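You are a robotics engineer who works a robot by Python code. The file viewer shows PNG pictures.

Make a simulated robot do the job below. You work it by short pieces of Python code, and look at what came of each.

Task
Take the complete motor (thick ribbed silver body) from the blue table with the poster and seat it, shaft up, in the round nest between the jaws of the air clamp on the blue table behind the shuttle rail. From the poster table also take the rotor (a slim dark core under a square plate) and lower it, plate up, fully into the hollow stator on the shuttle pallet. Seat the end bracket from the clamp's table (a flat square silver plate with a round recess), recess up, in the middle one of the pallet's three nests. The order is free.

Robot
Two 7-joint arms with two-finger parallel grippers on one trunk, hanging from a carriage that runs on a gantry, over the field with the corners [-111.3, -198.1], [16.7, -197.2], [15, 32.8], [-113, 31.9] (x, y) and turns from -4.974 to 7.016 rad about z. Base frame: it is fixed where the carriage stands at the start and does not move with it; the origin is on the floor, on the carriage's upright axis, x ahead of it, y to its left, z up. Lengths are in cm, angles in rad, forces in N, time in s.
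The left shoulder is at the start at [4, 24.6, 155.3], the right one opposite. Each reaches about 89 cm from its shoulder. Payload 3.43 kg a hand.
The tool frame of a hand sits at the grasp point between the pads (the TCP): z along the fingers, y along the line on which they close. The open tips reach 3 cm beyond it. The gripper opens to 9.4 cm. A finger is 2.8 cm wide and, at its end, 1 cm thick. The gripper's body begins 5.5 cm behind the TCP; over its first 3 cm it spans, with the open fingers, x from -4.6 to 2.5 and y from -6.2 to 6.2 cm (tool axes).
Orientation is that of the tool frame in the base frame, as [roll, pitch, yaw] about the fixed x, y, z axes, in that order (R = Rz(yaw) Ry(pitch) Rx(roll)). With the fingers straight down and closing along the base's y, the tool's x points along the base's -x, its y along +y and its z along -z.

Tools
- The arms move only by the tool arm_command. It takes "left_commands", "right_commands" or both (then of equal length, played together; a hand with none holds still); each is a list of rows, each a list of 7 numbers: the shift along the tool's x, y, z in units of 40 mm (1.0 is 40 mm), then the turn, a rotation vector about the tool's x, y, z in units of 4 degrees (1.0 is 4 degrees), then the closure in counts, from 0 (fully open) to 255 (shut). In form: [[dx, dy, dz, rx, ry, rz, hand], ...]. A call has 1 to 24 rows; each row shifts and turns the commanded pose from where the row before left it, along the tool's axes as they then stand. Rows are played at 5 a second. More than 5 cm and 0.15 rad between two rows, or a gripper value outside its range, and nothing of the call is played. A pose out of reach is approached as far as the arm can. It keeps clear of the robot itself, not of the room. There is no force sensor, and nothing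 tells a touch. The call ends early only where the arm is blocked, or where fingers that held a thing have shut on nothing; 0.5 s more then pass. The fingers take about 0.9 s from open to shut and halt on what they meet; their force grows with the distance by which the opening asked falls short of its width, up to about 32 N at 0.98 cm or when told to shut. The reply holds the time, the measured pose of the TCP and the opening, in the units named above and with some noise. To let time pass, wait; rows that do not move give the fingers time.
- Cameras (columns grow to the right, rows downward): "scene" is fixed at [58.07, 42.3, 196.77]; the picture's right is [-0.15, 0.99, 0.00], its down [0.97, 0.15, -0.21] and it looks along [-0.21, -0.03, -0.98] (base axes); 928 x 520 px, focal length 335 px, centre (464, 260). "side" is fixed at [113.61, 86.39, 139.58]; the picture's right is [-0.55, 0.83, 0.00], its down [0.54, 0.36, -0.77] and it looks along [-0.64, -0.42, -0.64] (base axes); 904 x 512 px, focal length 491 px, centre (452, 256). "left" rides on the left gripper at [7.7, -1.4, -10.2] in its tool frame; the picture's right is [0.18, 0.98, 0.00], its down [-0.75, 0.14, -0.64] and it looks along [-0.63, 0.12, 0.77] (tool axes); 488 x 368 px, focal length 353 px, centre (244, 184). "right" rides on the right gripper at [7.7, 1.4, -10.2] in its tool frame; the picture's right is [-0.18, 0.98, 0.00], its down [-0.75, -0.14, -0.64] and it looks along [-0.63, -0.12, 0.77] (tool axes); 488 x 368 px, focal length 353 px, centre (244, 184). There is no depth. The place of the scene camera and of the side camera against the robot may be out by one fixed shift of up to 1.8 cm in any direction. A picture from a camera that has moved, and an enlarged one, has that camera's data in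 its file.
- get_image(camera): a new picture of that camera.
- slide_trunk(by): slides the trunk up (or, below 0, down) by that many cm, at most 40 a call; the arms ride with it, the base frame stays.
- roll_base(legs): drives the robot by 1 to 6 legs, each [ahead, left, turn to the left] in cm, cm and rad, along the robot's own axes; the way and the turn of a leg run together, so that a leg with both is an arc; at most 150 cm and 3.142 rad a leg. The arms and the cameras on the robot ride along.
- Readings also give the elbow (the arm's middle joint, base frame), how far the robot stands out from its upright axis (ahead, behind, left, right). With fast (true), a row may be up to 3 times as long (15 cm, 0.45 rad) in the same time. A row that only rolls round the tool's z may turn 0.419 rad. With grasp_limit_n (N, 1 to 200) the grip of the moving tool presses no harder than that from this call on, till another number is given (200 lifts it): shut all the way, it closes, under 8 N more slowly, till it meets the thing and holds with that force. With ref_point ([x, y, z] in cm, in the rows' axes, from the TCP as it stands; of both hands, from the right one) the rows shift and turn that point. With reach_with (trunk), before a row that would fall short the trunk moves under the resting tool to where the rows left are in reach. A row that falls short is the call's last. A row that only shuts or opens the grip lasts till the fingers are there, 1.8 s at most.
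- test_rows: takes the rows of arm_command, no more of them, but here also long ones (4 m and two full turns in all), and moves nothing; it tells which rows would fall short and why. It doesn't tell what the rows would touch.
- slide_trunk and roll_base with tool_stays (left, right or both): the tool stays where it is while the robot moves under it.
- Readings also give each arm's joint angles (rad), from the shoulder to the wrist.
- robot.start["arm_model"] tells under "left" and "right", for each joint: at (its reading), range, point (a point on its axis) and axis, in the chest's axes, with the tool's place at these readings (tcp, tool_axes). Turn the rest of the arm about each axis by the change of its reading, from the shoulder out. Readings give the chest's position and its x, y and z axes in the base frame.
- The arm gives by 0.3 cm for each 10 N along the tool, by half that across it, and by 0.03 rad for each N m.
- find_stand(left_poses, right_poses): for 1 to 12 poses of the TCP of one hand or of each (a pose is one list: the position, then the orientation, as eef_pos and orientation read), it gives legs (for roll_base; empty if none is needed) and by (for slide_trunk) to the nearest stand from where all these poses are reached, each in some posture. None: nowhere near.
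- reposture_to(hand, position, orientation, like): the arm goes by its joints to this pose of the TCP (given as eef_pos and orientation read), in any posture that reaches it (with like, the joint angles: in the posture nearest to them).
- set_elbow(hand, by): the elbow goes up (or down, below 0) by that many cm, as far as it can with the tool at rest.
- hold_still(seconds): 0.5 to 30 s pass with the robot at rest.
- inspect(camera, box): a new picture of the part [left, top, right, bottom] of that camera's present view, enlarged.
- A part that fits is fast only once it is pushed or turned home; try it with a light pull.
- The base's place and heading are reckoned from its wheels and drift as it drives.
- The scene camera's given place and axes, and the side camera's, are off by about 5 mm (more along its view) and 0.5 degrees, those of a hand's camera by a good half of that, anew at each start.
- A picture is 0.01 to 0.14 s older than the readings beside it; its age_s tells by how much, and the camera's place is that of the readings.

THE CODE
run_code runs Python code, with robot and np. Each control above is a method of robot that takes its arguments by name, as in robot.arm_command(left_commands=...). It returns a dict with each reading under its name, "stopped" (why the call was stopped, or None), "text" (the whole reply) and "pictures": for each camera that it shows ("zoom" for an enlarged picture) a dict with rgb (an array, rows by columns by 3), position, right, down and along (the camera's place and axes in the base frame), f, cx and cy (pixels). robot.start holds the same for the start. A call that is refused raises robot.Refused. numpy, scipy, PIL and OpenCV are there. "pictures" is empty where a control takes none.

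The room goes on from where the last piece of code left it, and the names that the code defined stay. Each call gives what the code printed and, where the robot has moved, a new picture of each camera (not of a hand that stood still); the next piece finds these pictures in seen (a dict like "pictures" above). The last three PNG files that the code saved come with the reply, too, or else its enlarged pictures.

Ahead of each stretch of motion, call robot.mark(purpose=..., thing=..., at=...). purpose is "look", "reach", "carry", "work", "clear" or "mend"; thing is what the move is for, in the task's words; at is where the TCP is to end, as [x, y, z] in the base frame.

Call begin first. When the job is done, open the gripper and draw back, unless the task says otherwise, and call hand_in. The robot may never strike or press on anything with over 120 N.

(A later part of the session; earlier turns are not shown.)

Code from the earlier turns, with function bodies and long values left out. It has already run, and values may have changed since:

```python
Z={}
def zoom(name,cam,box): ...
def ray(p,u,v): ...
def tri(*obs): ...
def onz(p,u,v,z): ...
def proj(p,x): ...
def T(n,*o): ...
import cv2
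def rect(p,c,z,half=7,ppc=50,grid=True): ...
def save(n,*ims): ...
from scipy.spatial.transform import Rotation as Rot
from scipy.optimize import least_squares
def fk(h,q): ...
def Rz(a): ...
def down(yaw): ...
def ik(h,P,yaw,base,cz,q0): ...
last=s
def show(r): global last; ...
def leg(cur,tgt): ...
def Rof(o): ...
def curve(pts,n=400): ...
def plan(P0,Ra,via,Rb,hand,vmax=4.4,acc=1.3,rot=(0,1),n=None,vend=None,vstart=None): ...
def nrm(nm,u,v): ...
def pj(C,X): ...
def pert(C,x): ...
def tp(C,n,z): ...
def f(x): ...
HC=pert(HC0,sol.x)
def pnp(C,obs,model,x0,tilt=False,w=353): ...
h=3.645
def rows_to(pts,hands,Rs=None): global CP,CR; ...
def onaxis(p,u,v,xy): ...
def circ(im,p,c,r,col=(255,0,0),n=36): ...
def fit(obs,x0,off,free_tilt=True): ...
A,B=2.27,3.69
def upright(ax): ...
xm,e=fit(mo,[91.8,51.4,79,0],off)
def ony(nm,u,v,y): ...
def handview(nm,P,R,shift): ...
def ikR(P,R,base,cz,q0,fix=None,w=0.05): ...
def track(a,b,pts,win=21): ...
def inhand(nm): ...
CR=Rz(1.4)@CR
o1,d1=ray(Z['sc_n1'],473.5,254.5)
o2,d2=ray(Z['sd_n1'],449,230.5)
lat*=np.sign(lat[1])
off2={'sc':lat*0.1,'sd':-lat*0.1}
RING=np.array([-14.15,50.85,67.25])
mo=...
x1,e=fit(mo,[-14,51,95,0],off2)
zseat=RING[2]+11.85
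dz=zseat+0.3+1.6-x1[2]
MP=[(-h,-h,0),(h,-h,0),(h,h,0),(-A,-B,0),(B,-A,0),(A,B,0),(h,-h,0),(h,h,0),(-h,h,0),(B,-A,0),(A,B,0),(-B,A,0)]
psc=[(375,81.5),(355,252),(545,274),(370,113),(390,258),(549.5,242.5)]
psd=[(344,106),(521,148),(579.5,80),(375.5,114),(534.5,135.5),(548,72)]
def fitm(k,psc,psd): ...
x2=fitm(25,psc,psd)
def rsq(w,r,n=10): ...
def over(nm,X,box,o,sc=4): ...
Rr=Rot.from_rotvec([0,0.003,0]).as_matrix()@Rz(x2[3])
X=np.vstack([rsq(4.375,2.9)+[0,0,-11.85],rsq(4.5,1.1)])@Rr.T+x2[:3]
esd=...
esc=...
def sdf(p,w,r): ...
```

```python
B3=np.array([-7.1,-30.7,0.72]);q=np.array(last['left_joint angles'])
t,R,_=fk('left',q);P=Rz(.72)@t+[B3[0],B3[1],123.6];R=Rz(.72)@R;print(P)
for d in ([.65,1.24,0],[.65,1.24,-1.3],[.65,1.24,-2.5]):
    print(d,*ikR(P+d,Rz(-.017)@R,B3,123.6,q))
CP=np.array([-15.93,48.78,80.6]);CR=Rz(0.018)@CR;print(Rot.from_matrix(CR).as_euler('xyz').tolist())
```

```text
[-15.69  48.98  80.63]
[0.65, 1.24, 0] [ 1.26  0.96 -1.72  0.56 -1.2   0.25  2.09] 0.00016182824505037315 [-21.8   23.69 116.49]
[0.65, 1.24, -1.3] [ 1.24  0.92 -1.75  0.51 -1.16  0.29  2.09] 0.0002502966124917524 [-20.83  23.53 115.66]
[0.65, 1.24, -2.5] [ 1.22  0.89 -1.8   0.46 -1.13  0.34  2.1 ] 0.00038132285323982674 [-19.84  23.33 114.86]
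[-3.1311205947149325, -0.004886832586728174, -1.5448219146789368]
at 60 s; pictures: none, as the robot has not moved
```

```python
tgt=CP+[.65,1.24,-1.3];Rt=Rz(-.017)@CR
rows,tr=plan(CP,CR,[CP+[.55,1.05,-.4],tgt],Rt,255,n=6,vmax=3,acc=1)
robot.mark(purpose='carry',thing='complete motor',at=[float(tgt[0]),float(tgt[1]),78.4])
r=show(robot.arm_command(left_commands=rows));CP,CR=tgt,Rt;print(CP,Rot.from_matrix(CR).as_euler('xyz').tolist())
zoom('sd_m26','side',[562,108,632,183])
zoom('sc_m26','scene',[488,124,538,176])
def trk(a,b,pts,shift,w=12,m=10):
    ga=cv2.cvtColor(Z[a]['rgb'],cv2.COLOR_RGB2GRAY);gb=cv2.cvtColor(Z[b]['rgb'],cv2.COLOR_RGB2GRAY);out=[];su,sv=np.round(shift).astype(int)
    for u,v in pts:
        ui,vi=int(round(u)),int(round(v))
        c=cv2.matchTemplate(gb[vi+sv-w-m:vi+sv+w+m+1,ui+su-w-m:ui+su+w+m+1],ga[vi-w:vi+w+1,ui-w:ui+w+1],cv2.TM_CCOEFF_NORMED)
        j,i=np.unravel_index(c.argmax(),c.shape);i=min(max(i,1),2*m-1);j=min(max(j,1),2*m-1)
        dx=(c[j,i-1]-c[j,i+1])/(2*(c[j,i-1]-2*c[j,i]+c[j,i+1]));dy=(c[j-1,i]-c[j+1,i])/(2*(c[j-1,i]-2*c[j,i]+c[j+1,i]))
        out.append((u+su+i-m+dx,v+sv+j-m+dy))
    return out
def refit(k,guess):
    return fitm(k,trk('sc_m25','sc_m%d'%k,psc,proj('sc_m25',guess)-proj('sc_m25',x2[:3])),trk('sd_m25','sd_m%d'%k,psd,proj('sd_m25',guess)-proj('sd_m25',x2[:3]),9))
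x3=refit(26,x2[:3]+[.65,1.24,-1.3])
```

```text
stopped: None
  time_s 62.2
  left_eef_pos [-15.36, 49.78, 79.21]
  left_orientation [-3.133, -0.006, -1.559]
  left_width 8.95
  left_joint angles [1.22, 0.923, -1.684, 0.494, -1.189, 0.248, 2.059]
  left_elbow [-21.08, 23.58, 115.59]
  right_eef_pos [33.54, -36.49, 76.8]
  robot x, y, heading [-7.35, -30.73, 0.72]
  chest position [-7.04, -30.74, 123.61]
[-15.28  50.02  79.3 ] [-3.1311205947149325, -0.004886832586727952, -1.5618219146789365]
sd_m26 (512, 904, 3) 3349.7 -537.9 1010.3
sc_m26 (520, 928, 3) 3346.8 -26.0 1360.0
motor [-14.13  50.73  79.68] [0.35 0.33 0.11] [ 0.06 -0.15 -0.44 -0.01  0.68  0.43  0.09  0.08  0.45 -0.5   0.89 -0.43 -0.45  0.09 -0.25  0.23  0.63  0.21  0.38  0.21 -1.15 -0.34 -0.98 -0.12
  0.    0.  ]
at 62 s; pictures: scene, left, side, sd_m26.png, sc_m26.png
```

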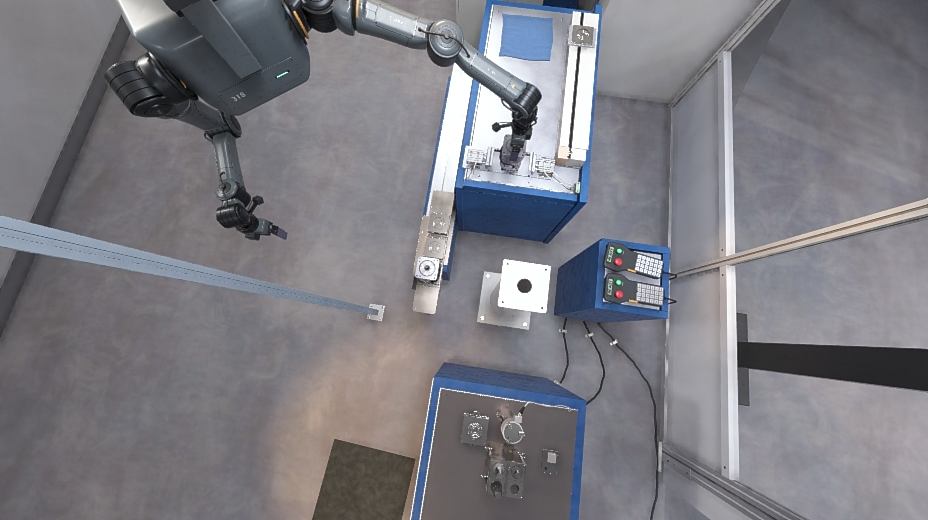

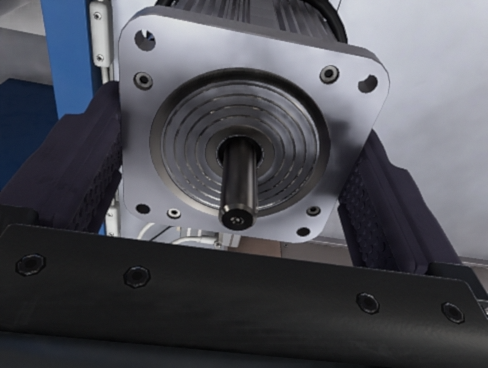

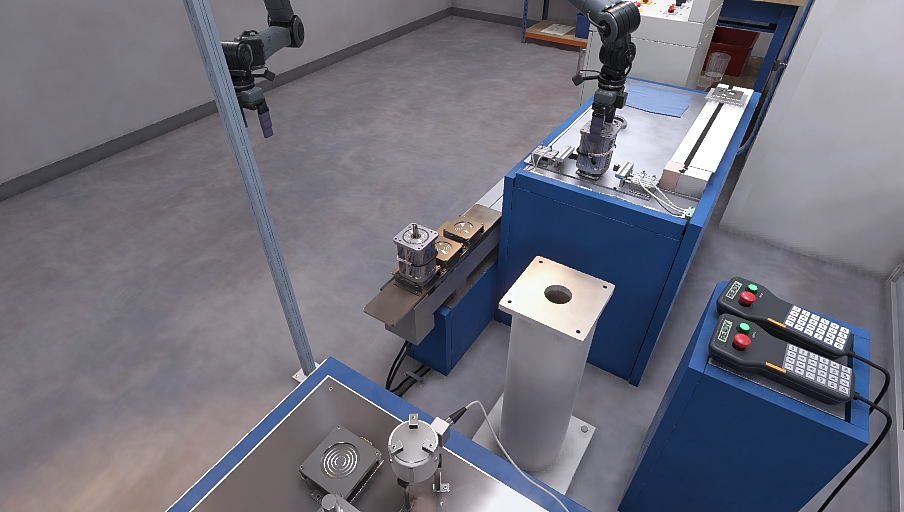

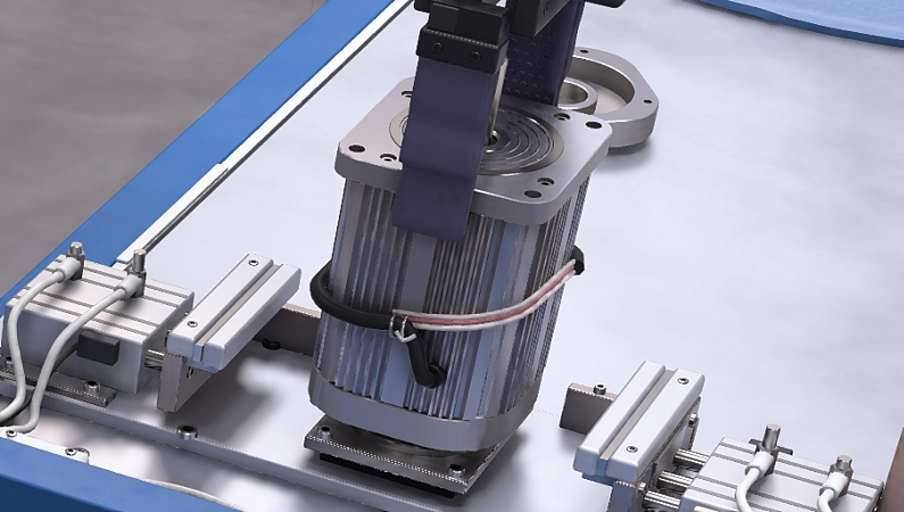

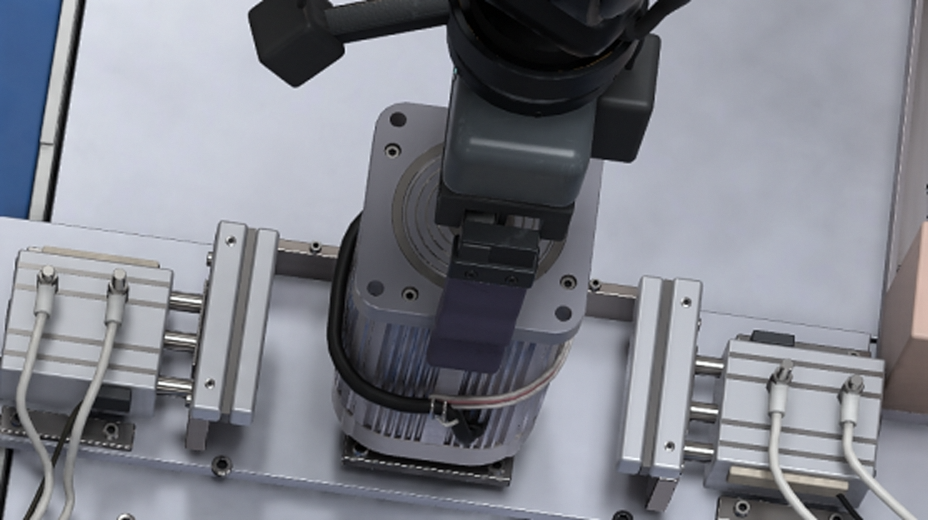

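```python
x,y,z=CP+[0.01,0.13,0]
rows=rows_to([(x,y,z-d) for d in (.1,.25,.45,.65,.85,1.05,1.2)],[255]*7)
robot.mark(purpose='carry',thing='complete motor',at=[x,y,z-.85])
r=show(robot.arm_command(left_commands=rows));print(CP)
zoom('sd_m27','side',[562,108,632,183])
zoom('sc_m27','scene',[488,124,538,176])
x4=refit(27,x3[:3]+[0,.12,-.8])
zoom('sd_n2','side',[572,158,616,186])
```

```text
stopped: None
  time_s 64.3
  left_eef_pos [-15.19, 50.07, 78.52]
  left_orientation [-3.131, -0.008, -1.559]
  left_width 8.95
  left_joint angles [1.208, 0.878, -1.71, 0.414, -1.182, 0.291, 2.037]
  left_elbow [-19.85, 23.47, 114.51]
  right_eef_pos [33.53, -36.17, 76.68]
  robot x, y, heading [-7.35, -30.74, 0.72]
  chest position [-7.12, -30.7, 123.47]
[-15.27  50.15  78.1 ]
sd_m27 (512, 904, 3) 3349.7 -537.9 1010.3
sc_m27 (520, 928, 3) 3346.8 -26.0 1360.0
motor [-14.1   50.92  79.02] [0.44 0.19 0.08] [-0.08 -0.2  -0.33  0.2   0.61  0.48  0.07  0.03  0.42 -0.47  0.78 -0.54 -0.67 -0.07 -0.2   0.22  0.42  0.1   0.57  0.26 -1.19 -0.36 -0.48  0.1
  0.    0.  ]
sd_n2 (512, 904, 3) 7850.9 -1820.0 1600.0
at 64 s; pictures: scene, left, side, sd_m27.png, sc_m27.png, sd_n2.png
```

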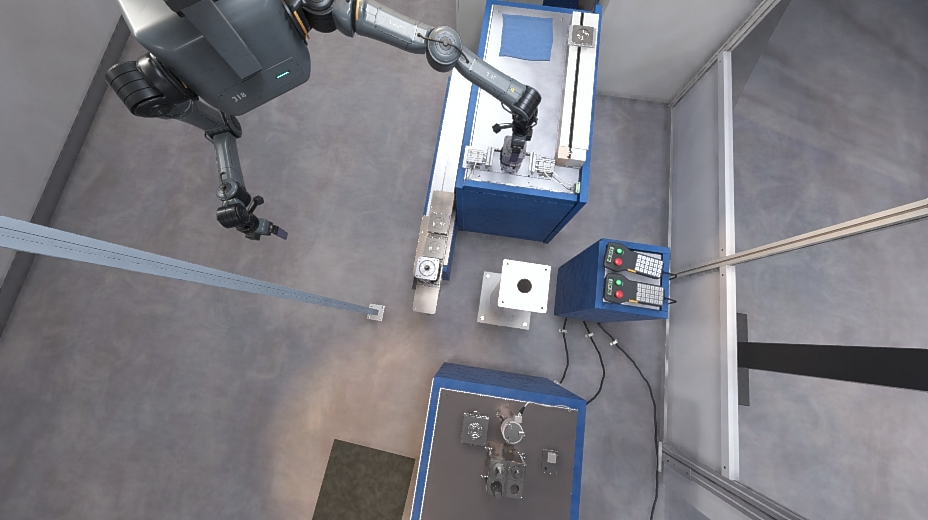

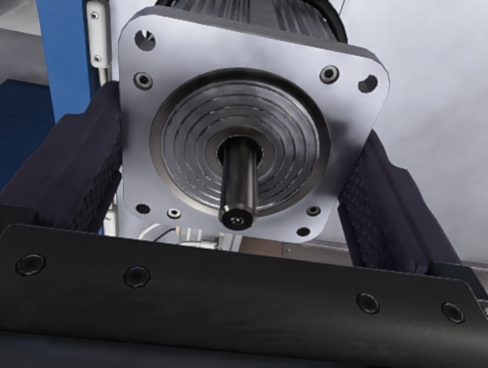

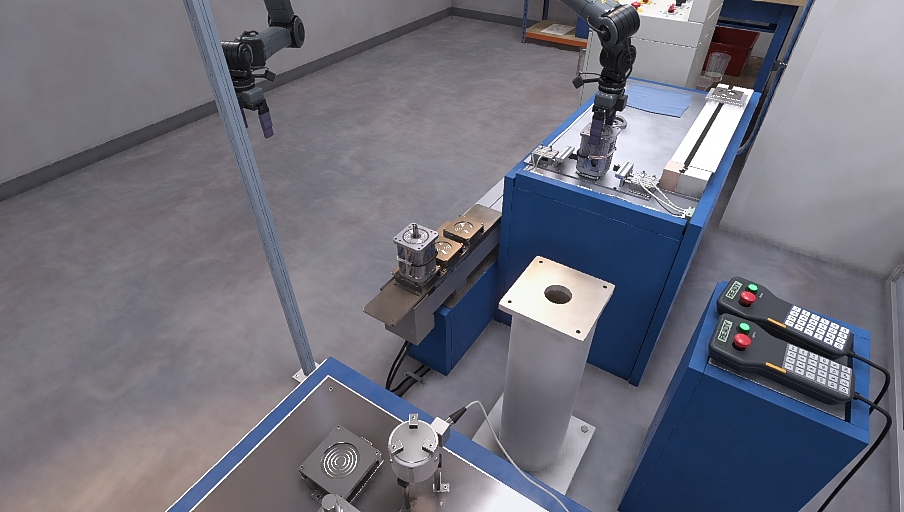

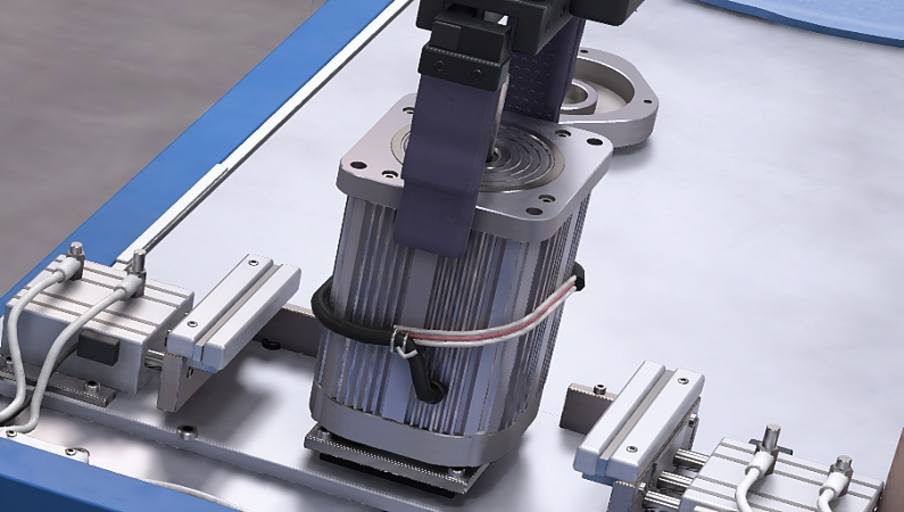

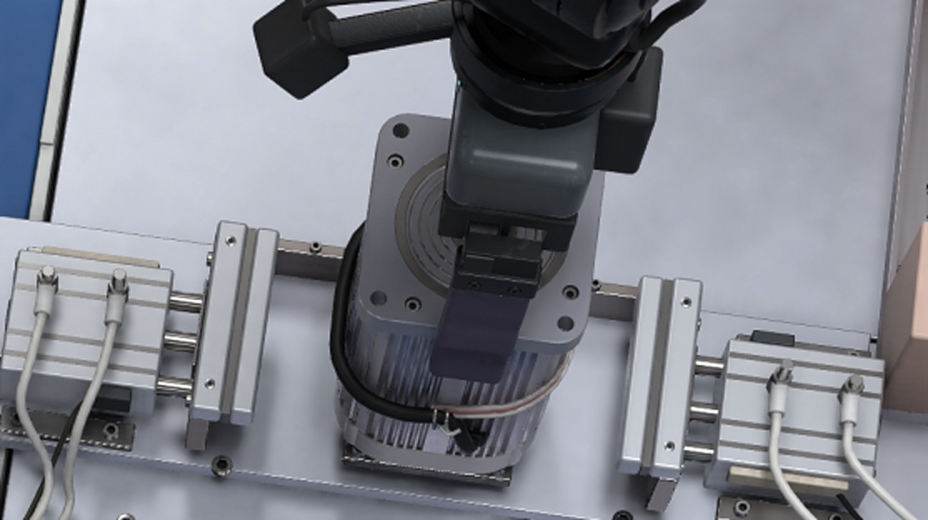

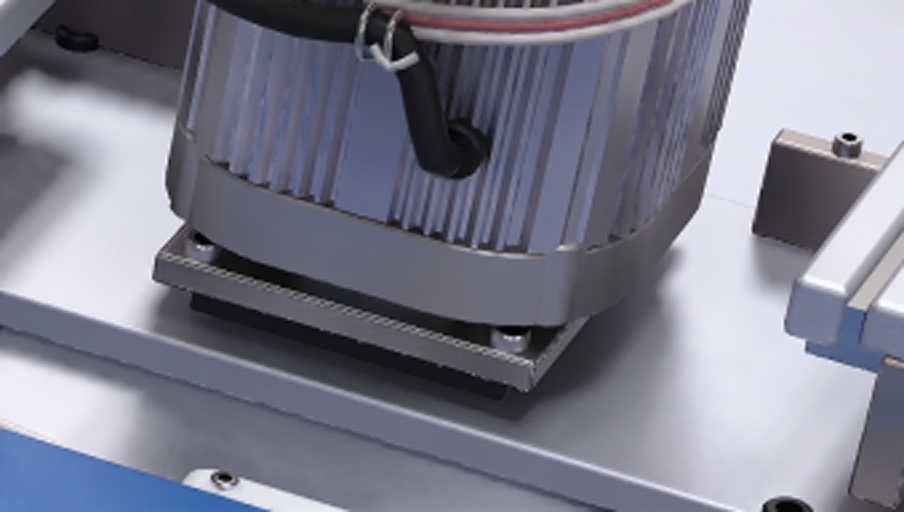

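```python
zoom('sd_stand','side',[295,422,390,505])
zoom('sc_stand','scene',[455,406,497,450])
zoom('sd_br2','side',[606,108,636,134])
```

```text
sd_stand (512, 904, 3) 3026.9 1127.5 -1024.0
sc_stand (520, 928, 3) 3955.3 322.2 -1725.5
sd_br2 (512, 904, 3) 7850.9 -2252.0 2416.0
at 64 s; pictures: sd_stand.png, sc_stand.png, sd_br2.png
```

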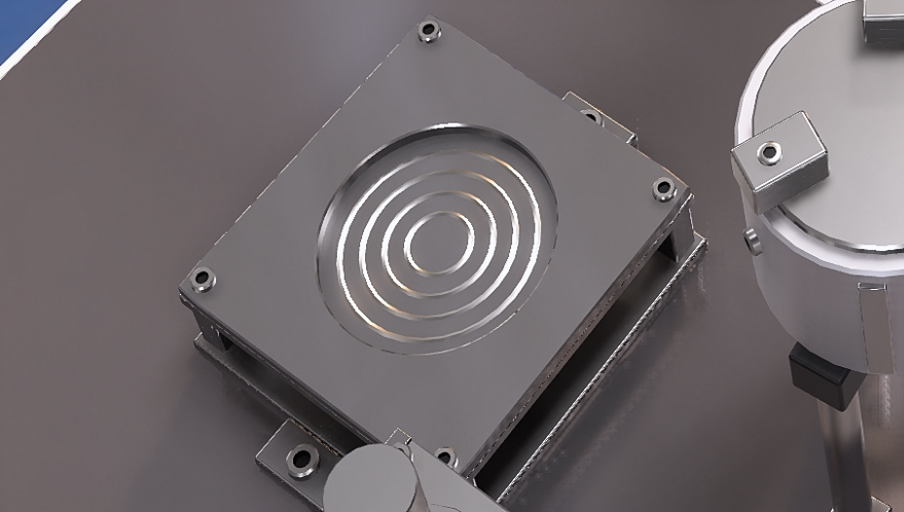

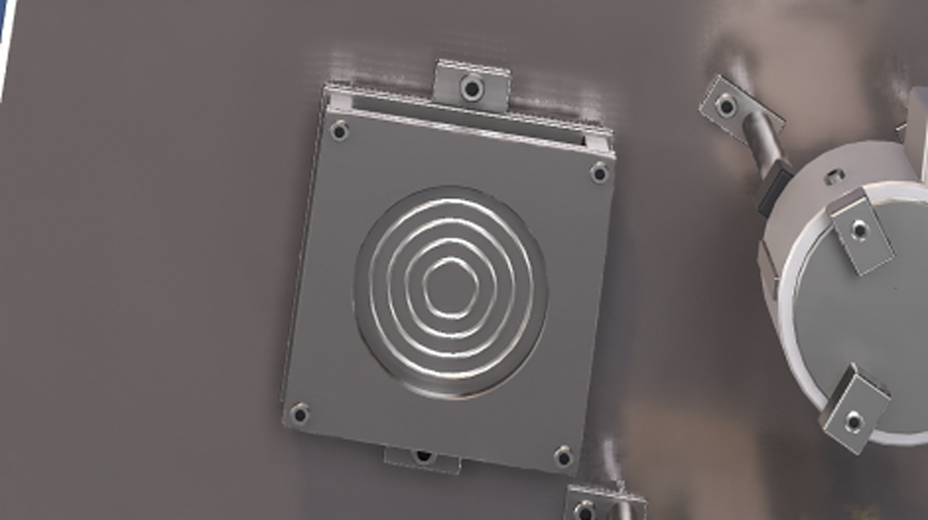

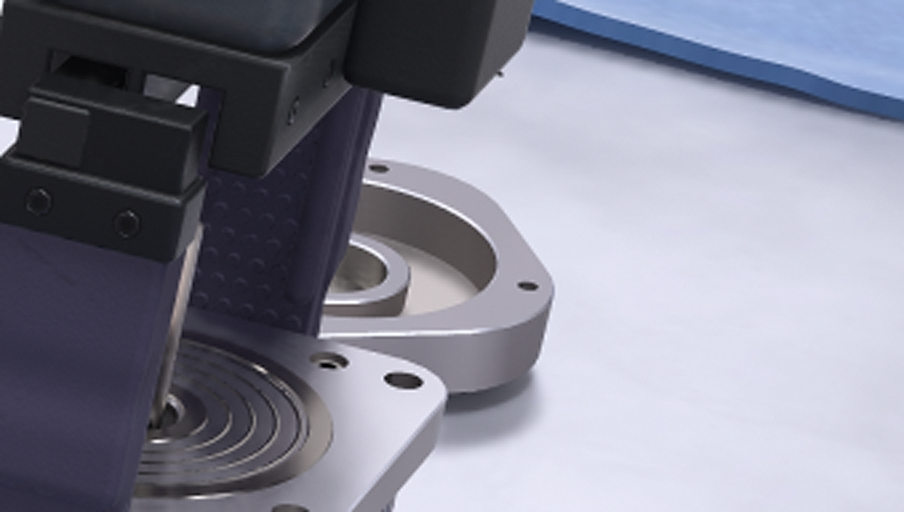

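```python
f0=T('stand floor',('sc_stand',450.5,288),('sd_stand',439.5,243));print('H',xm[2]-f0[2])
T('stand rim',('sc_stand',451,292.5),('sd_stand',438,238.5))
print('H now over ring floor',x4[2]-(67.25-.44))
print('assembled on pallet',62.4-50.40)
BR=np.array([-49.58,44.47,66.92]);byaw=np.radians(36.6)
bo=[('sc_br',476,116.5,(-1,0)),('sc_br',616,254.5,(0,1)),('sc_br',460,374,(1,0)),('sc_br',320,234,(0,-1)),('sd_clamp',573,61,(-1,0)),('sd_br2',379,168.5,(-1,0)),('sd_br2',528,286,(0,1)),('sd_clamp',534,115,(1,0)),('sd_clamp',484,73.5,(0,-1))]
HM={(1,0):(B,-A,0),(0,1):(A,B,0),(-1,0):(-B,A,0),(0,-1):(-A,-B,0)}
xb,e=fit([(n,u,v,HM[k]) for n,u,v,k in bo],[-49.6,44.5,67,byaw],off2,False);print('bracket',xb[:3],np.degrees(xb[3:]),e)
X=np.vstack([rsq(4.3,2.7),rsq(4.3,2.7)+[0,0,-1.5]])@Rz(xb[3]).T+xb[:3]
save('a',over('sc_br',X,(270,80,670,450),off2,2));save('b',over('sd_clamp',X,(455,45,650,165),off2,5))
```

```text
stand floor [91.82 51.42 66.83] [0.09, 0.09]
H 12.104636244739766
stand rim [91.86 51.44 67.13] [0.08, 0.08]
H now over ring floor 12.213152263625133
assembled on pallet 12.0
bracket [-49.51  44.5   66.94] [35.84  0.    0.  ] [ 0.29 -0.41  0.69  0.07  0.21  0.08 -0.05 -0.13 -0.24  0.47 -0.33  0.21 -0.38  0.27  0.11  0.01 -0.47 -0.72  0.01  0.  ]
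at 64 s; pictures: a.png, b.png
```

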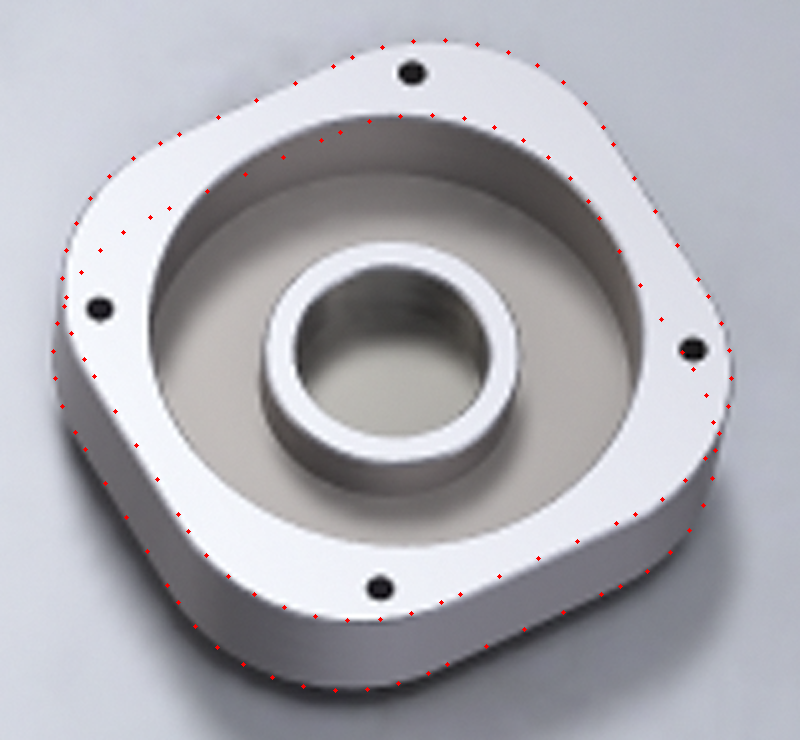

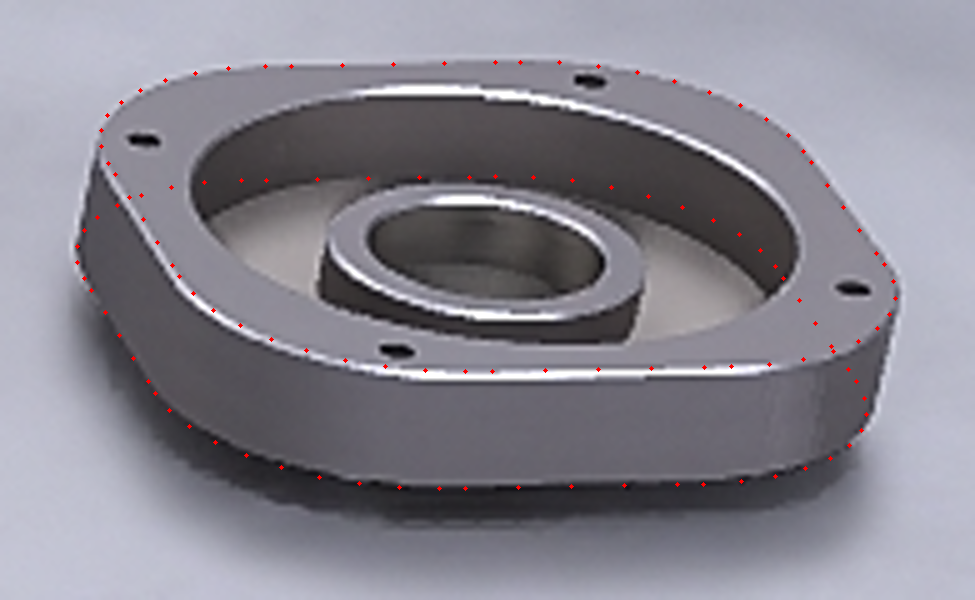

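```python
CP0,CR0=CP.copy(),CR.copy()
x,y,z=CP
rows1=rows_to([(x,y,z),(x,y,z+.8),(x,y,z+1.8),(x,y,z+3.1)],[0]*4)
tgt=np.array([-37,45.5,81.0]);Rt=down(np.radians(58))
rows2,tr=plan(CP,CR,[(x,y,86),(-24,48.5,86.5),(-32,46.5,84.5),tgt],Rt,0,vmax=3.5,acc=1.0,vstart=1.8,rot=(0.25,1));print(len(rows2),tr)
t=robot.test_rows(left_commands=rows1+rows2)['text'];print(t)
if t.startswith('every'):
    robot.mark(purpose='clear',thing='complete motor',at=[x,y,z])
    r=robot.arm_command(left_commands=rows1[:1]);print(r['stopped'],r['left_width'],r['left_eef_pos'])
    if r['left_width']>9.3 and not r['stopped']:
        robot.mark(purpose='reach',thing='end bracket',at=[-50.65,43.45,66.8])
        r=show(robot.arm_command(left_commands=rows1[1:]+rows2));CP,CR=tgt,Rt
        zoom('sd_m28','side',[562,108,632,183])
        zoom('sc_m28','scene',[488,124,538,176])
        x5=refit(28,x4[:3])
else: CP,CR=CP0,CR0
```

```text
10 [[-15.43  50.12  82.89]
 [-16.66  49.89  85.17]
 [-19.67  49.32  86.25]
 [-22.91  48.67  86.26]
 [-26.12  47.96  85.9 ]
 [-29.25  47.19  85.14]
 [-32.23  46.5   83.89]
 [-34.66  45.98  82.53]
 [-36.23  45.65  81.53]
 [-37.    45.5   81.  ]]
every row is in reach
None 9.39 [-15.24, 50.02, 77.97]
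stopped: None
  time_s 69.0
  left_eef_pos [-36.81, 45.44, 80.88]
  left_orientation [3.141, -0.003, -2.133]
  left_width 9.39
  left_joint angles [1.134, 1.461, -1.747, 0.948, -1.033, 0.298, 1.435]
  left_elbow [-37.91, 19.34, 120.32]
  right_eef_pos [33.52, -36.09, 76.75]
  robot x, y, heading [-7.35, -30.73, 0.72]
  chest position [-7.24, -30.53, 123.69]
sd_m28 (512, 904, 3) 3349.7 -537.9 1010.3
sc_m28 (520, 928, 3) 3346.8 -26.0 1360.0
motor [-14.08  50.96  79.  ] [0.58 0.59 0.1 ] [-0.02 -0.15 -0.52  0.14  0.65  0.38  0.15  0.02  0.44 -0.53  0.8  -0.36 -0.23  0.06 -0.15  0.21  0.51  0.05  0.24  0.17 -1.14 -0.32 -0.8   0.07
  0.    0.  ]
at 69 s; pictures: scene, left, side, sd_m28.png, sc_m28.png
```

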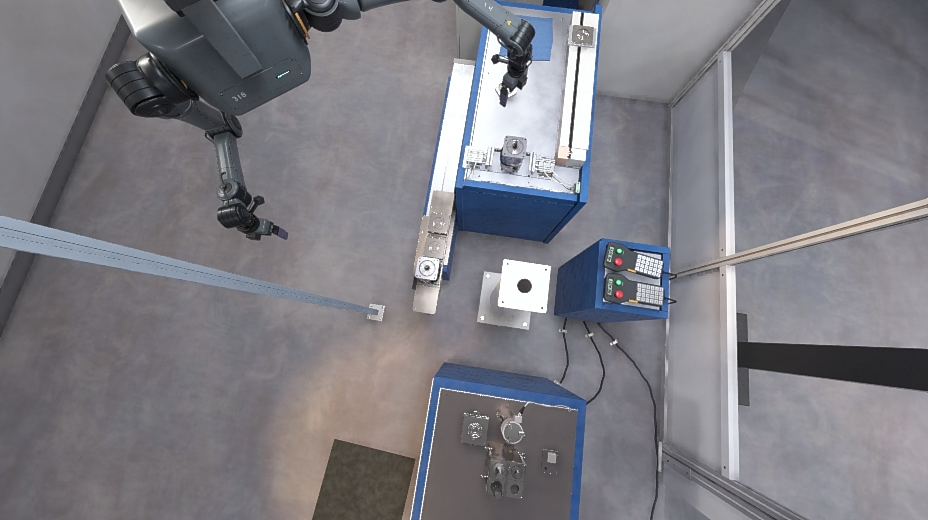

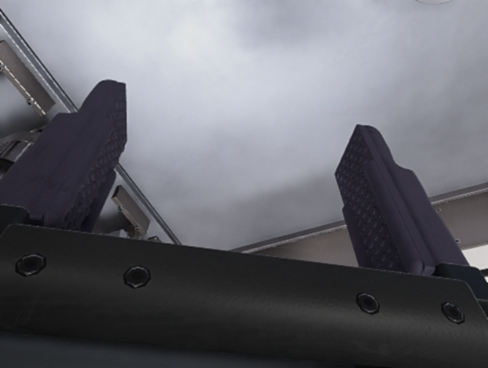

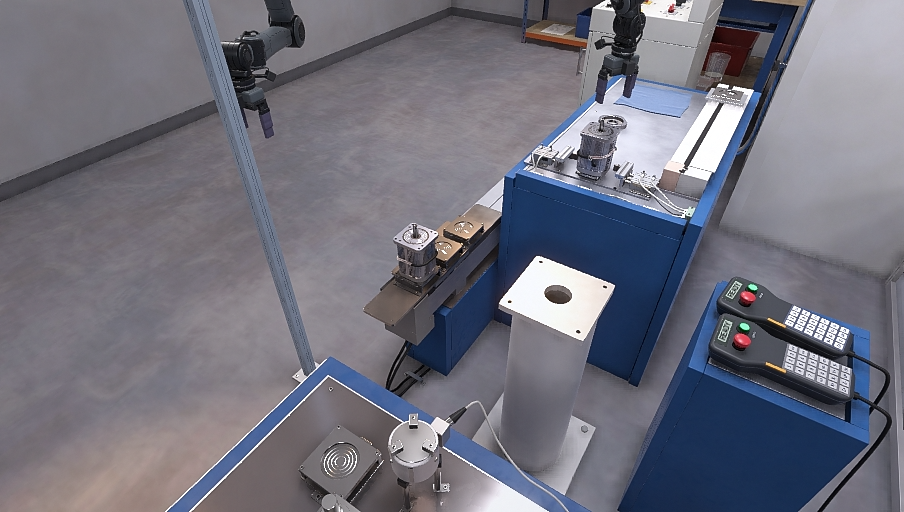

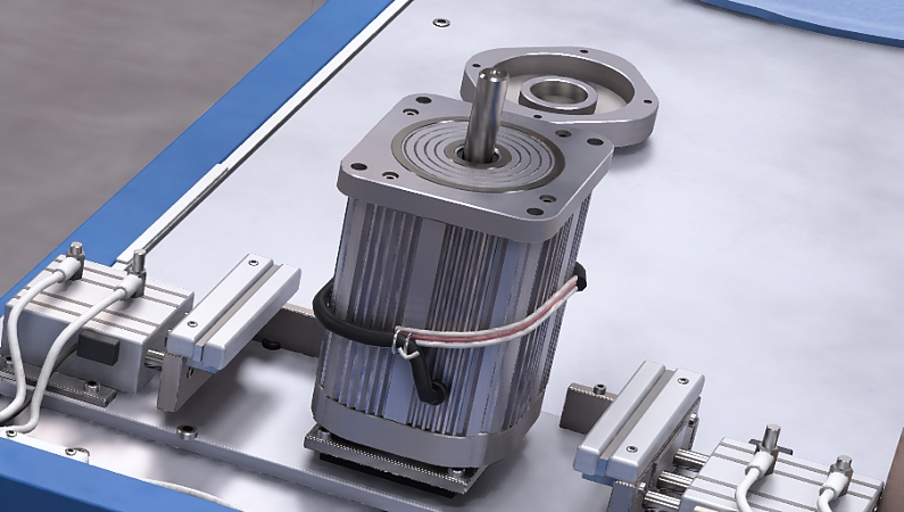

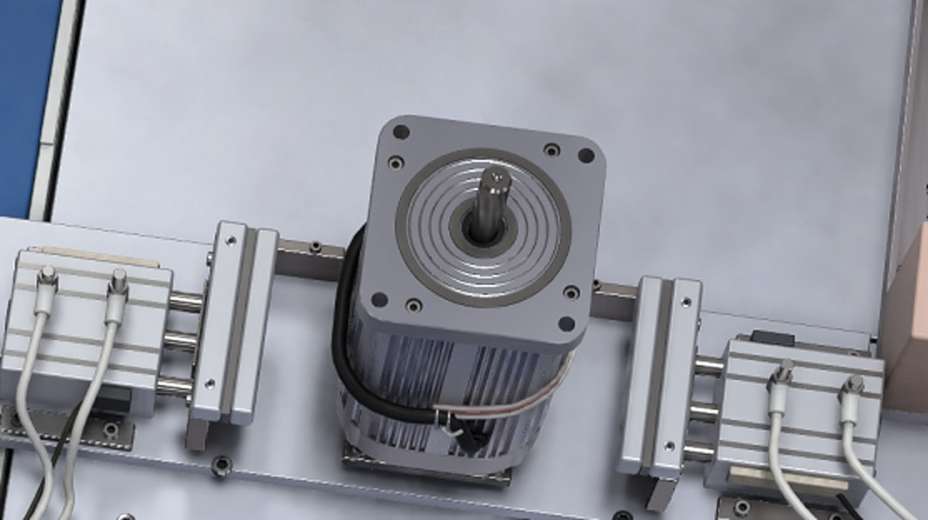

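```python
robot.mark(purpose='reach',thing='end bracket',at=[-50.65,43.45,66.7])
r=show(robot.roll_base(legs=[leg(np.array([-7.2,-30.6,.72]),(-7.2,-10.6,.72))],tool_stays='left'))
CP=np.array(r['left_eef_pos']);CR=Rof(r['left_orientation'])
tgt=np.array([-50.65,43.45,70.0]);Rt=down(np.radians(36.0))
rows,tr=plan(CP,CR,[(-47,44,77),(tgt[0],tgt[1],74),tgt],Rt,0,vmax=3.8,acc=1.1,rot=(0,.85));print(len(rows))
t=robot.test_rows(left_commands=rows)['text'];print(t)
if t.startswith('every') and not r['stopped']:
    r=show(robot.arm_command(left_commands=rows));CP,CR=tgt,Rt
    zoom('L29','left',[110,0,370,200])
    zoom('sd_b29','side',[585,85,645,135])
    zoom('sc_b29','scene',[485,66,527,106])
```

```text
stopped: None
  time_s 73.6
  left_eef_pos [-36.59, 45.27, 80.77]
  left_orientation [-3.14, 0.001, -2.132]
  left_width 9.39
  left_joint angles [1.216, 1.967, -1.953, 1.868, -0.848, -0.061, 1.71]
  left_elbow [-49.22, 28.05, 126.64]
  right_eef_pos [33.63, -16.3, 76.81]
  robot x, y, heading [-7.36, -10.87, 0.719]
  chest position [-7.03, -10.86, 124.11]
8
every row is in reach
stopped: None
  time_s 75.7
  left_eef_pos [-50.72, 43.64, 70.16]
  left_orientation [-3.14, -0.001, -2.511]
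  left_width 9.39
  left_joint angles [1.073, 1.719, -2.491, 1.424, -0.164, 0.215, 1.328]
  left_elbow [-45.67, 33.5, 123.42]
  right_eef_pos [33.63, -16.25, 76.76]
  robot x, y, heading [-7.36, -10.86, 0.719]
  chest position [-7.0, -10.71, 124.03]
L29 (368, 488, 3) 649.6 251.4 338.6
sd_b29 (512, 904, 3) 5024.6 -1217.1 1751.0
sc_b29 (520, 928, 3) 4350.8 -82.0 2522.0
at 76 s; pictures: scene, right, left, side, L29.png, sd_b29.png, sc_b29.png
```

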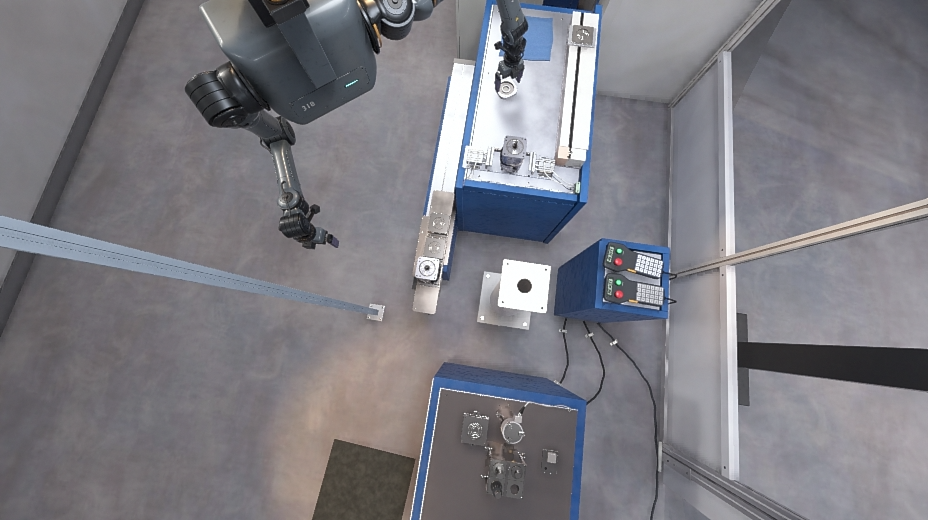

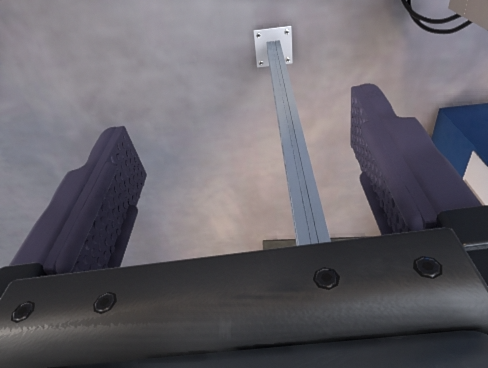

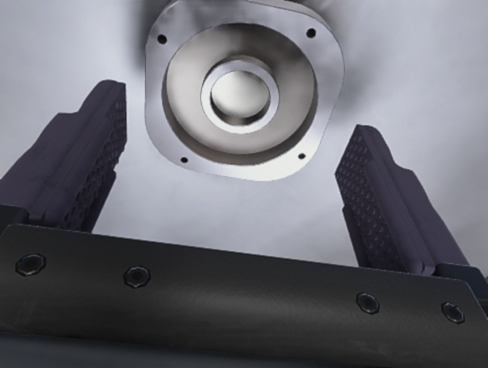

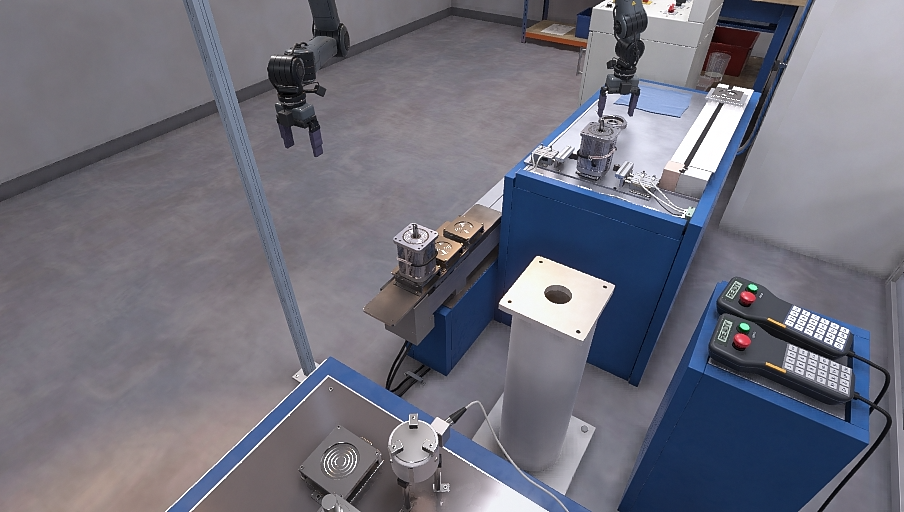

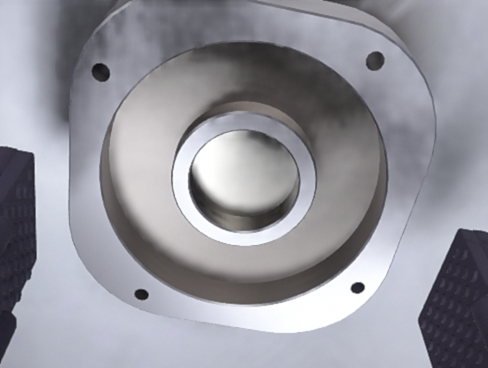

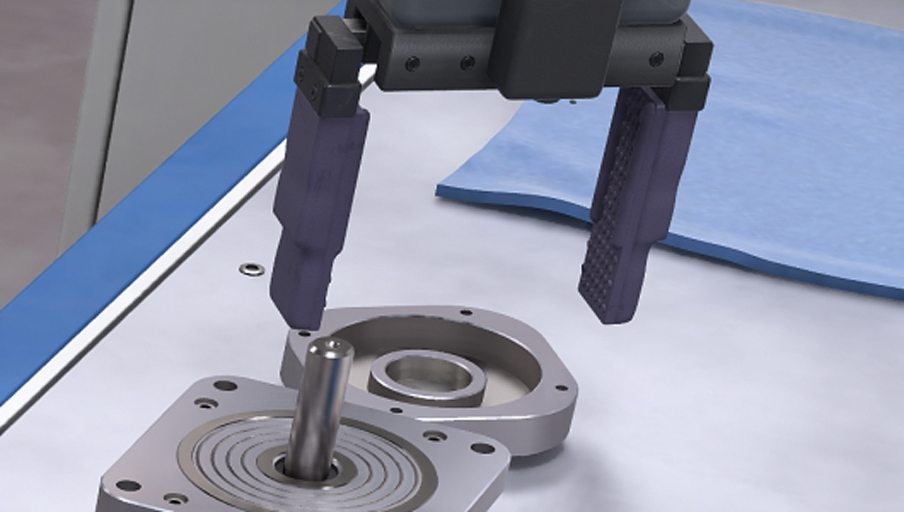

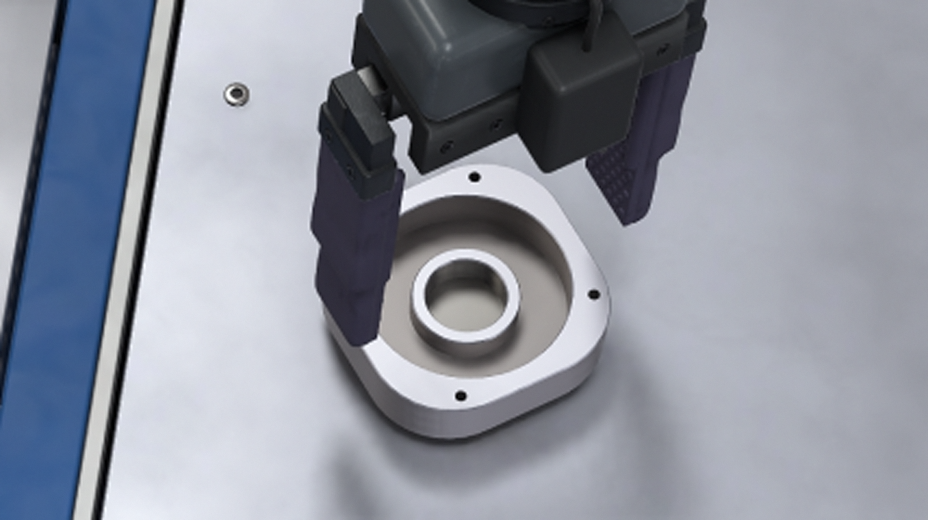

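```python
BL=[[A,-B,0],[B,A,0],[-A,B,0],[-B,-A,0]]
obs=np.array([nrm('L29',101,72),nrm('L29',375,60.5),nrm('L29',357.5,288),nrm('L29',141.5,294)])
xh,e=pnp(HC,obs,BL,[0,0,5,0],False);print(xh[:3],np.degrees(xh[3:]),e)
assert np.abs(e).max()<1 and np.abs(xh[:2]).max()<.8 and 4.5<xh[2]<5.5
pc=CP+CR@xh[:3];x,y=pc[:2];zg=pc[2]+1.75;print(pc);Rt=CR@Rz(xh[3])
CP0,CR0=CP.copy(),CR.copy()
rows=rows_to([(x,y,69.5),(x,y,68.8),(x,y,68.0),(x,y,zg+.45),(x,y,zg),(x,y,zg)],[0,0,0,0,0,255],[Rt]*6)
t=robot.test_rows(left_commands=rows)['text'];print(t)
if t.startswith('every'):
    robot.mark(purpose='reach',thing='end bracket',at=[x,y,zg])
    r=show(robot.arm_command(left_commands=rows));print(CP)
    zoom('L30','left',[100,10,420,260])
    zoom('sd_b30','side',[585,90,645,140])
else: CP,CR=CP0,CR0
```

```text
[ 0.23 -0.07  5.08] [0.29] [-0.21  0.06  0.21  0.24  0.07 -0.35 -0.07 -0.04]
[-50.8   43.25  64.92]
every row is in reach
stopped: None
  time_s 78.3
  left_eef_pos [-50.87, 43.25, 66.86]
  left_orientation [3.141, -0.002, -2.522]
  left_width 8.77
  left_joint angles [0.922, 1.536, -2.58, 1.326, 0.087, 0.222, 1.522]
  left_elbow [-42.03, 36.13, 120.09]
  right_eef_pos [33.61, -16.25, 76.76]
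  robot x, y, heading [-7.36, -10.86, 0.719]
  chest position [-7.01, -10.71, 124.01]
[-50.8   43.25  66.67]
L30 (368, 488, 3) 519.7 220.4 256.1
sd_b30 (512, 904, 3) 5024.6 -1217.1 1699.8
at 78 s; pictures: scene, left, side, L30.png, sd_b30.png
```

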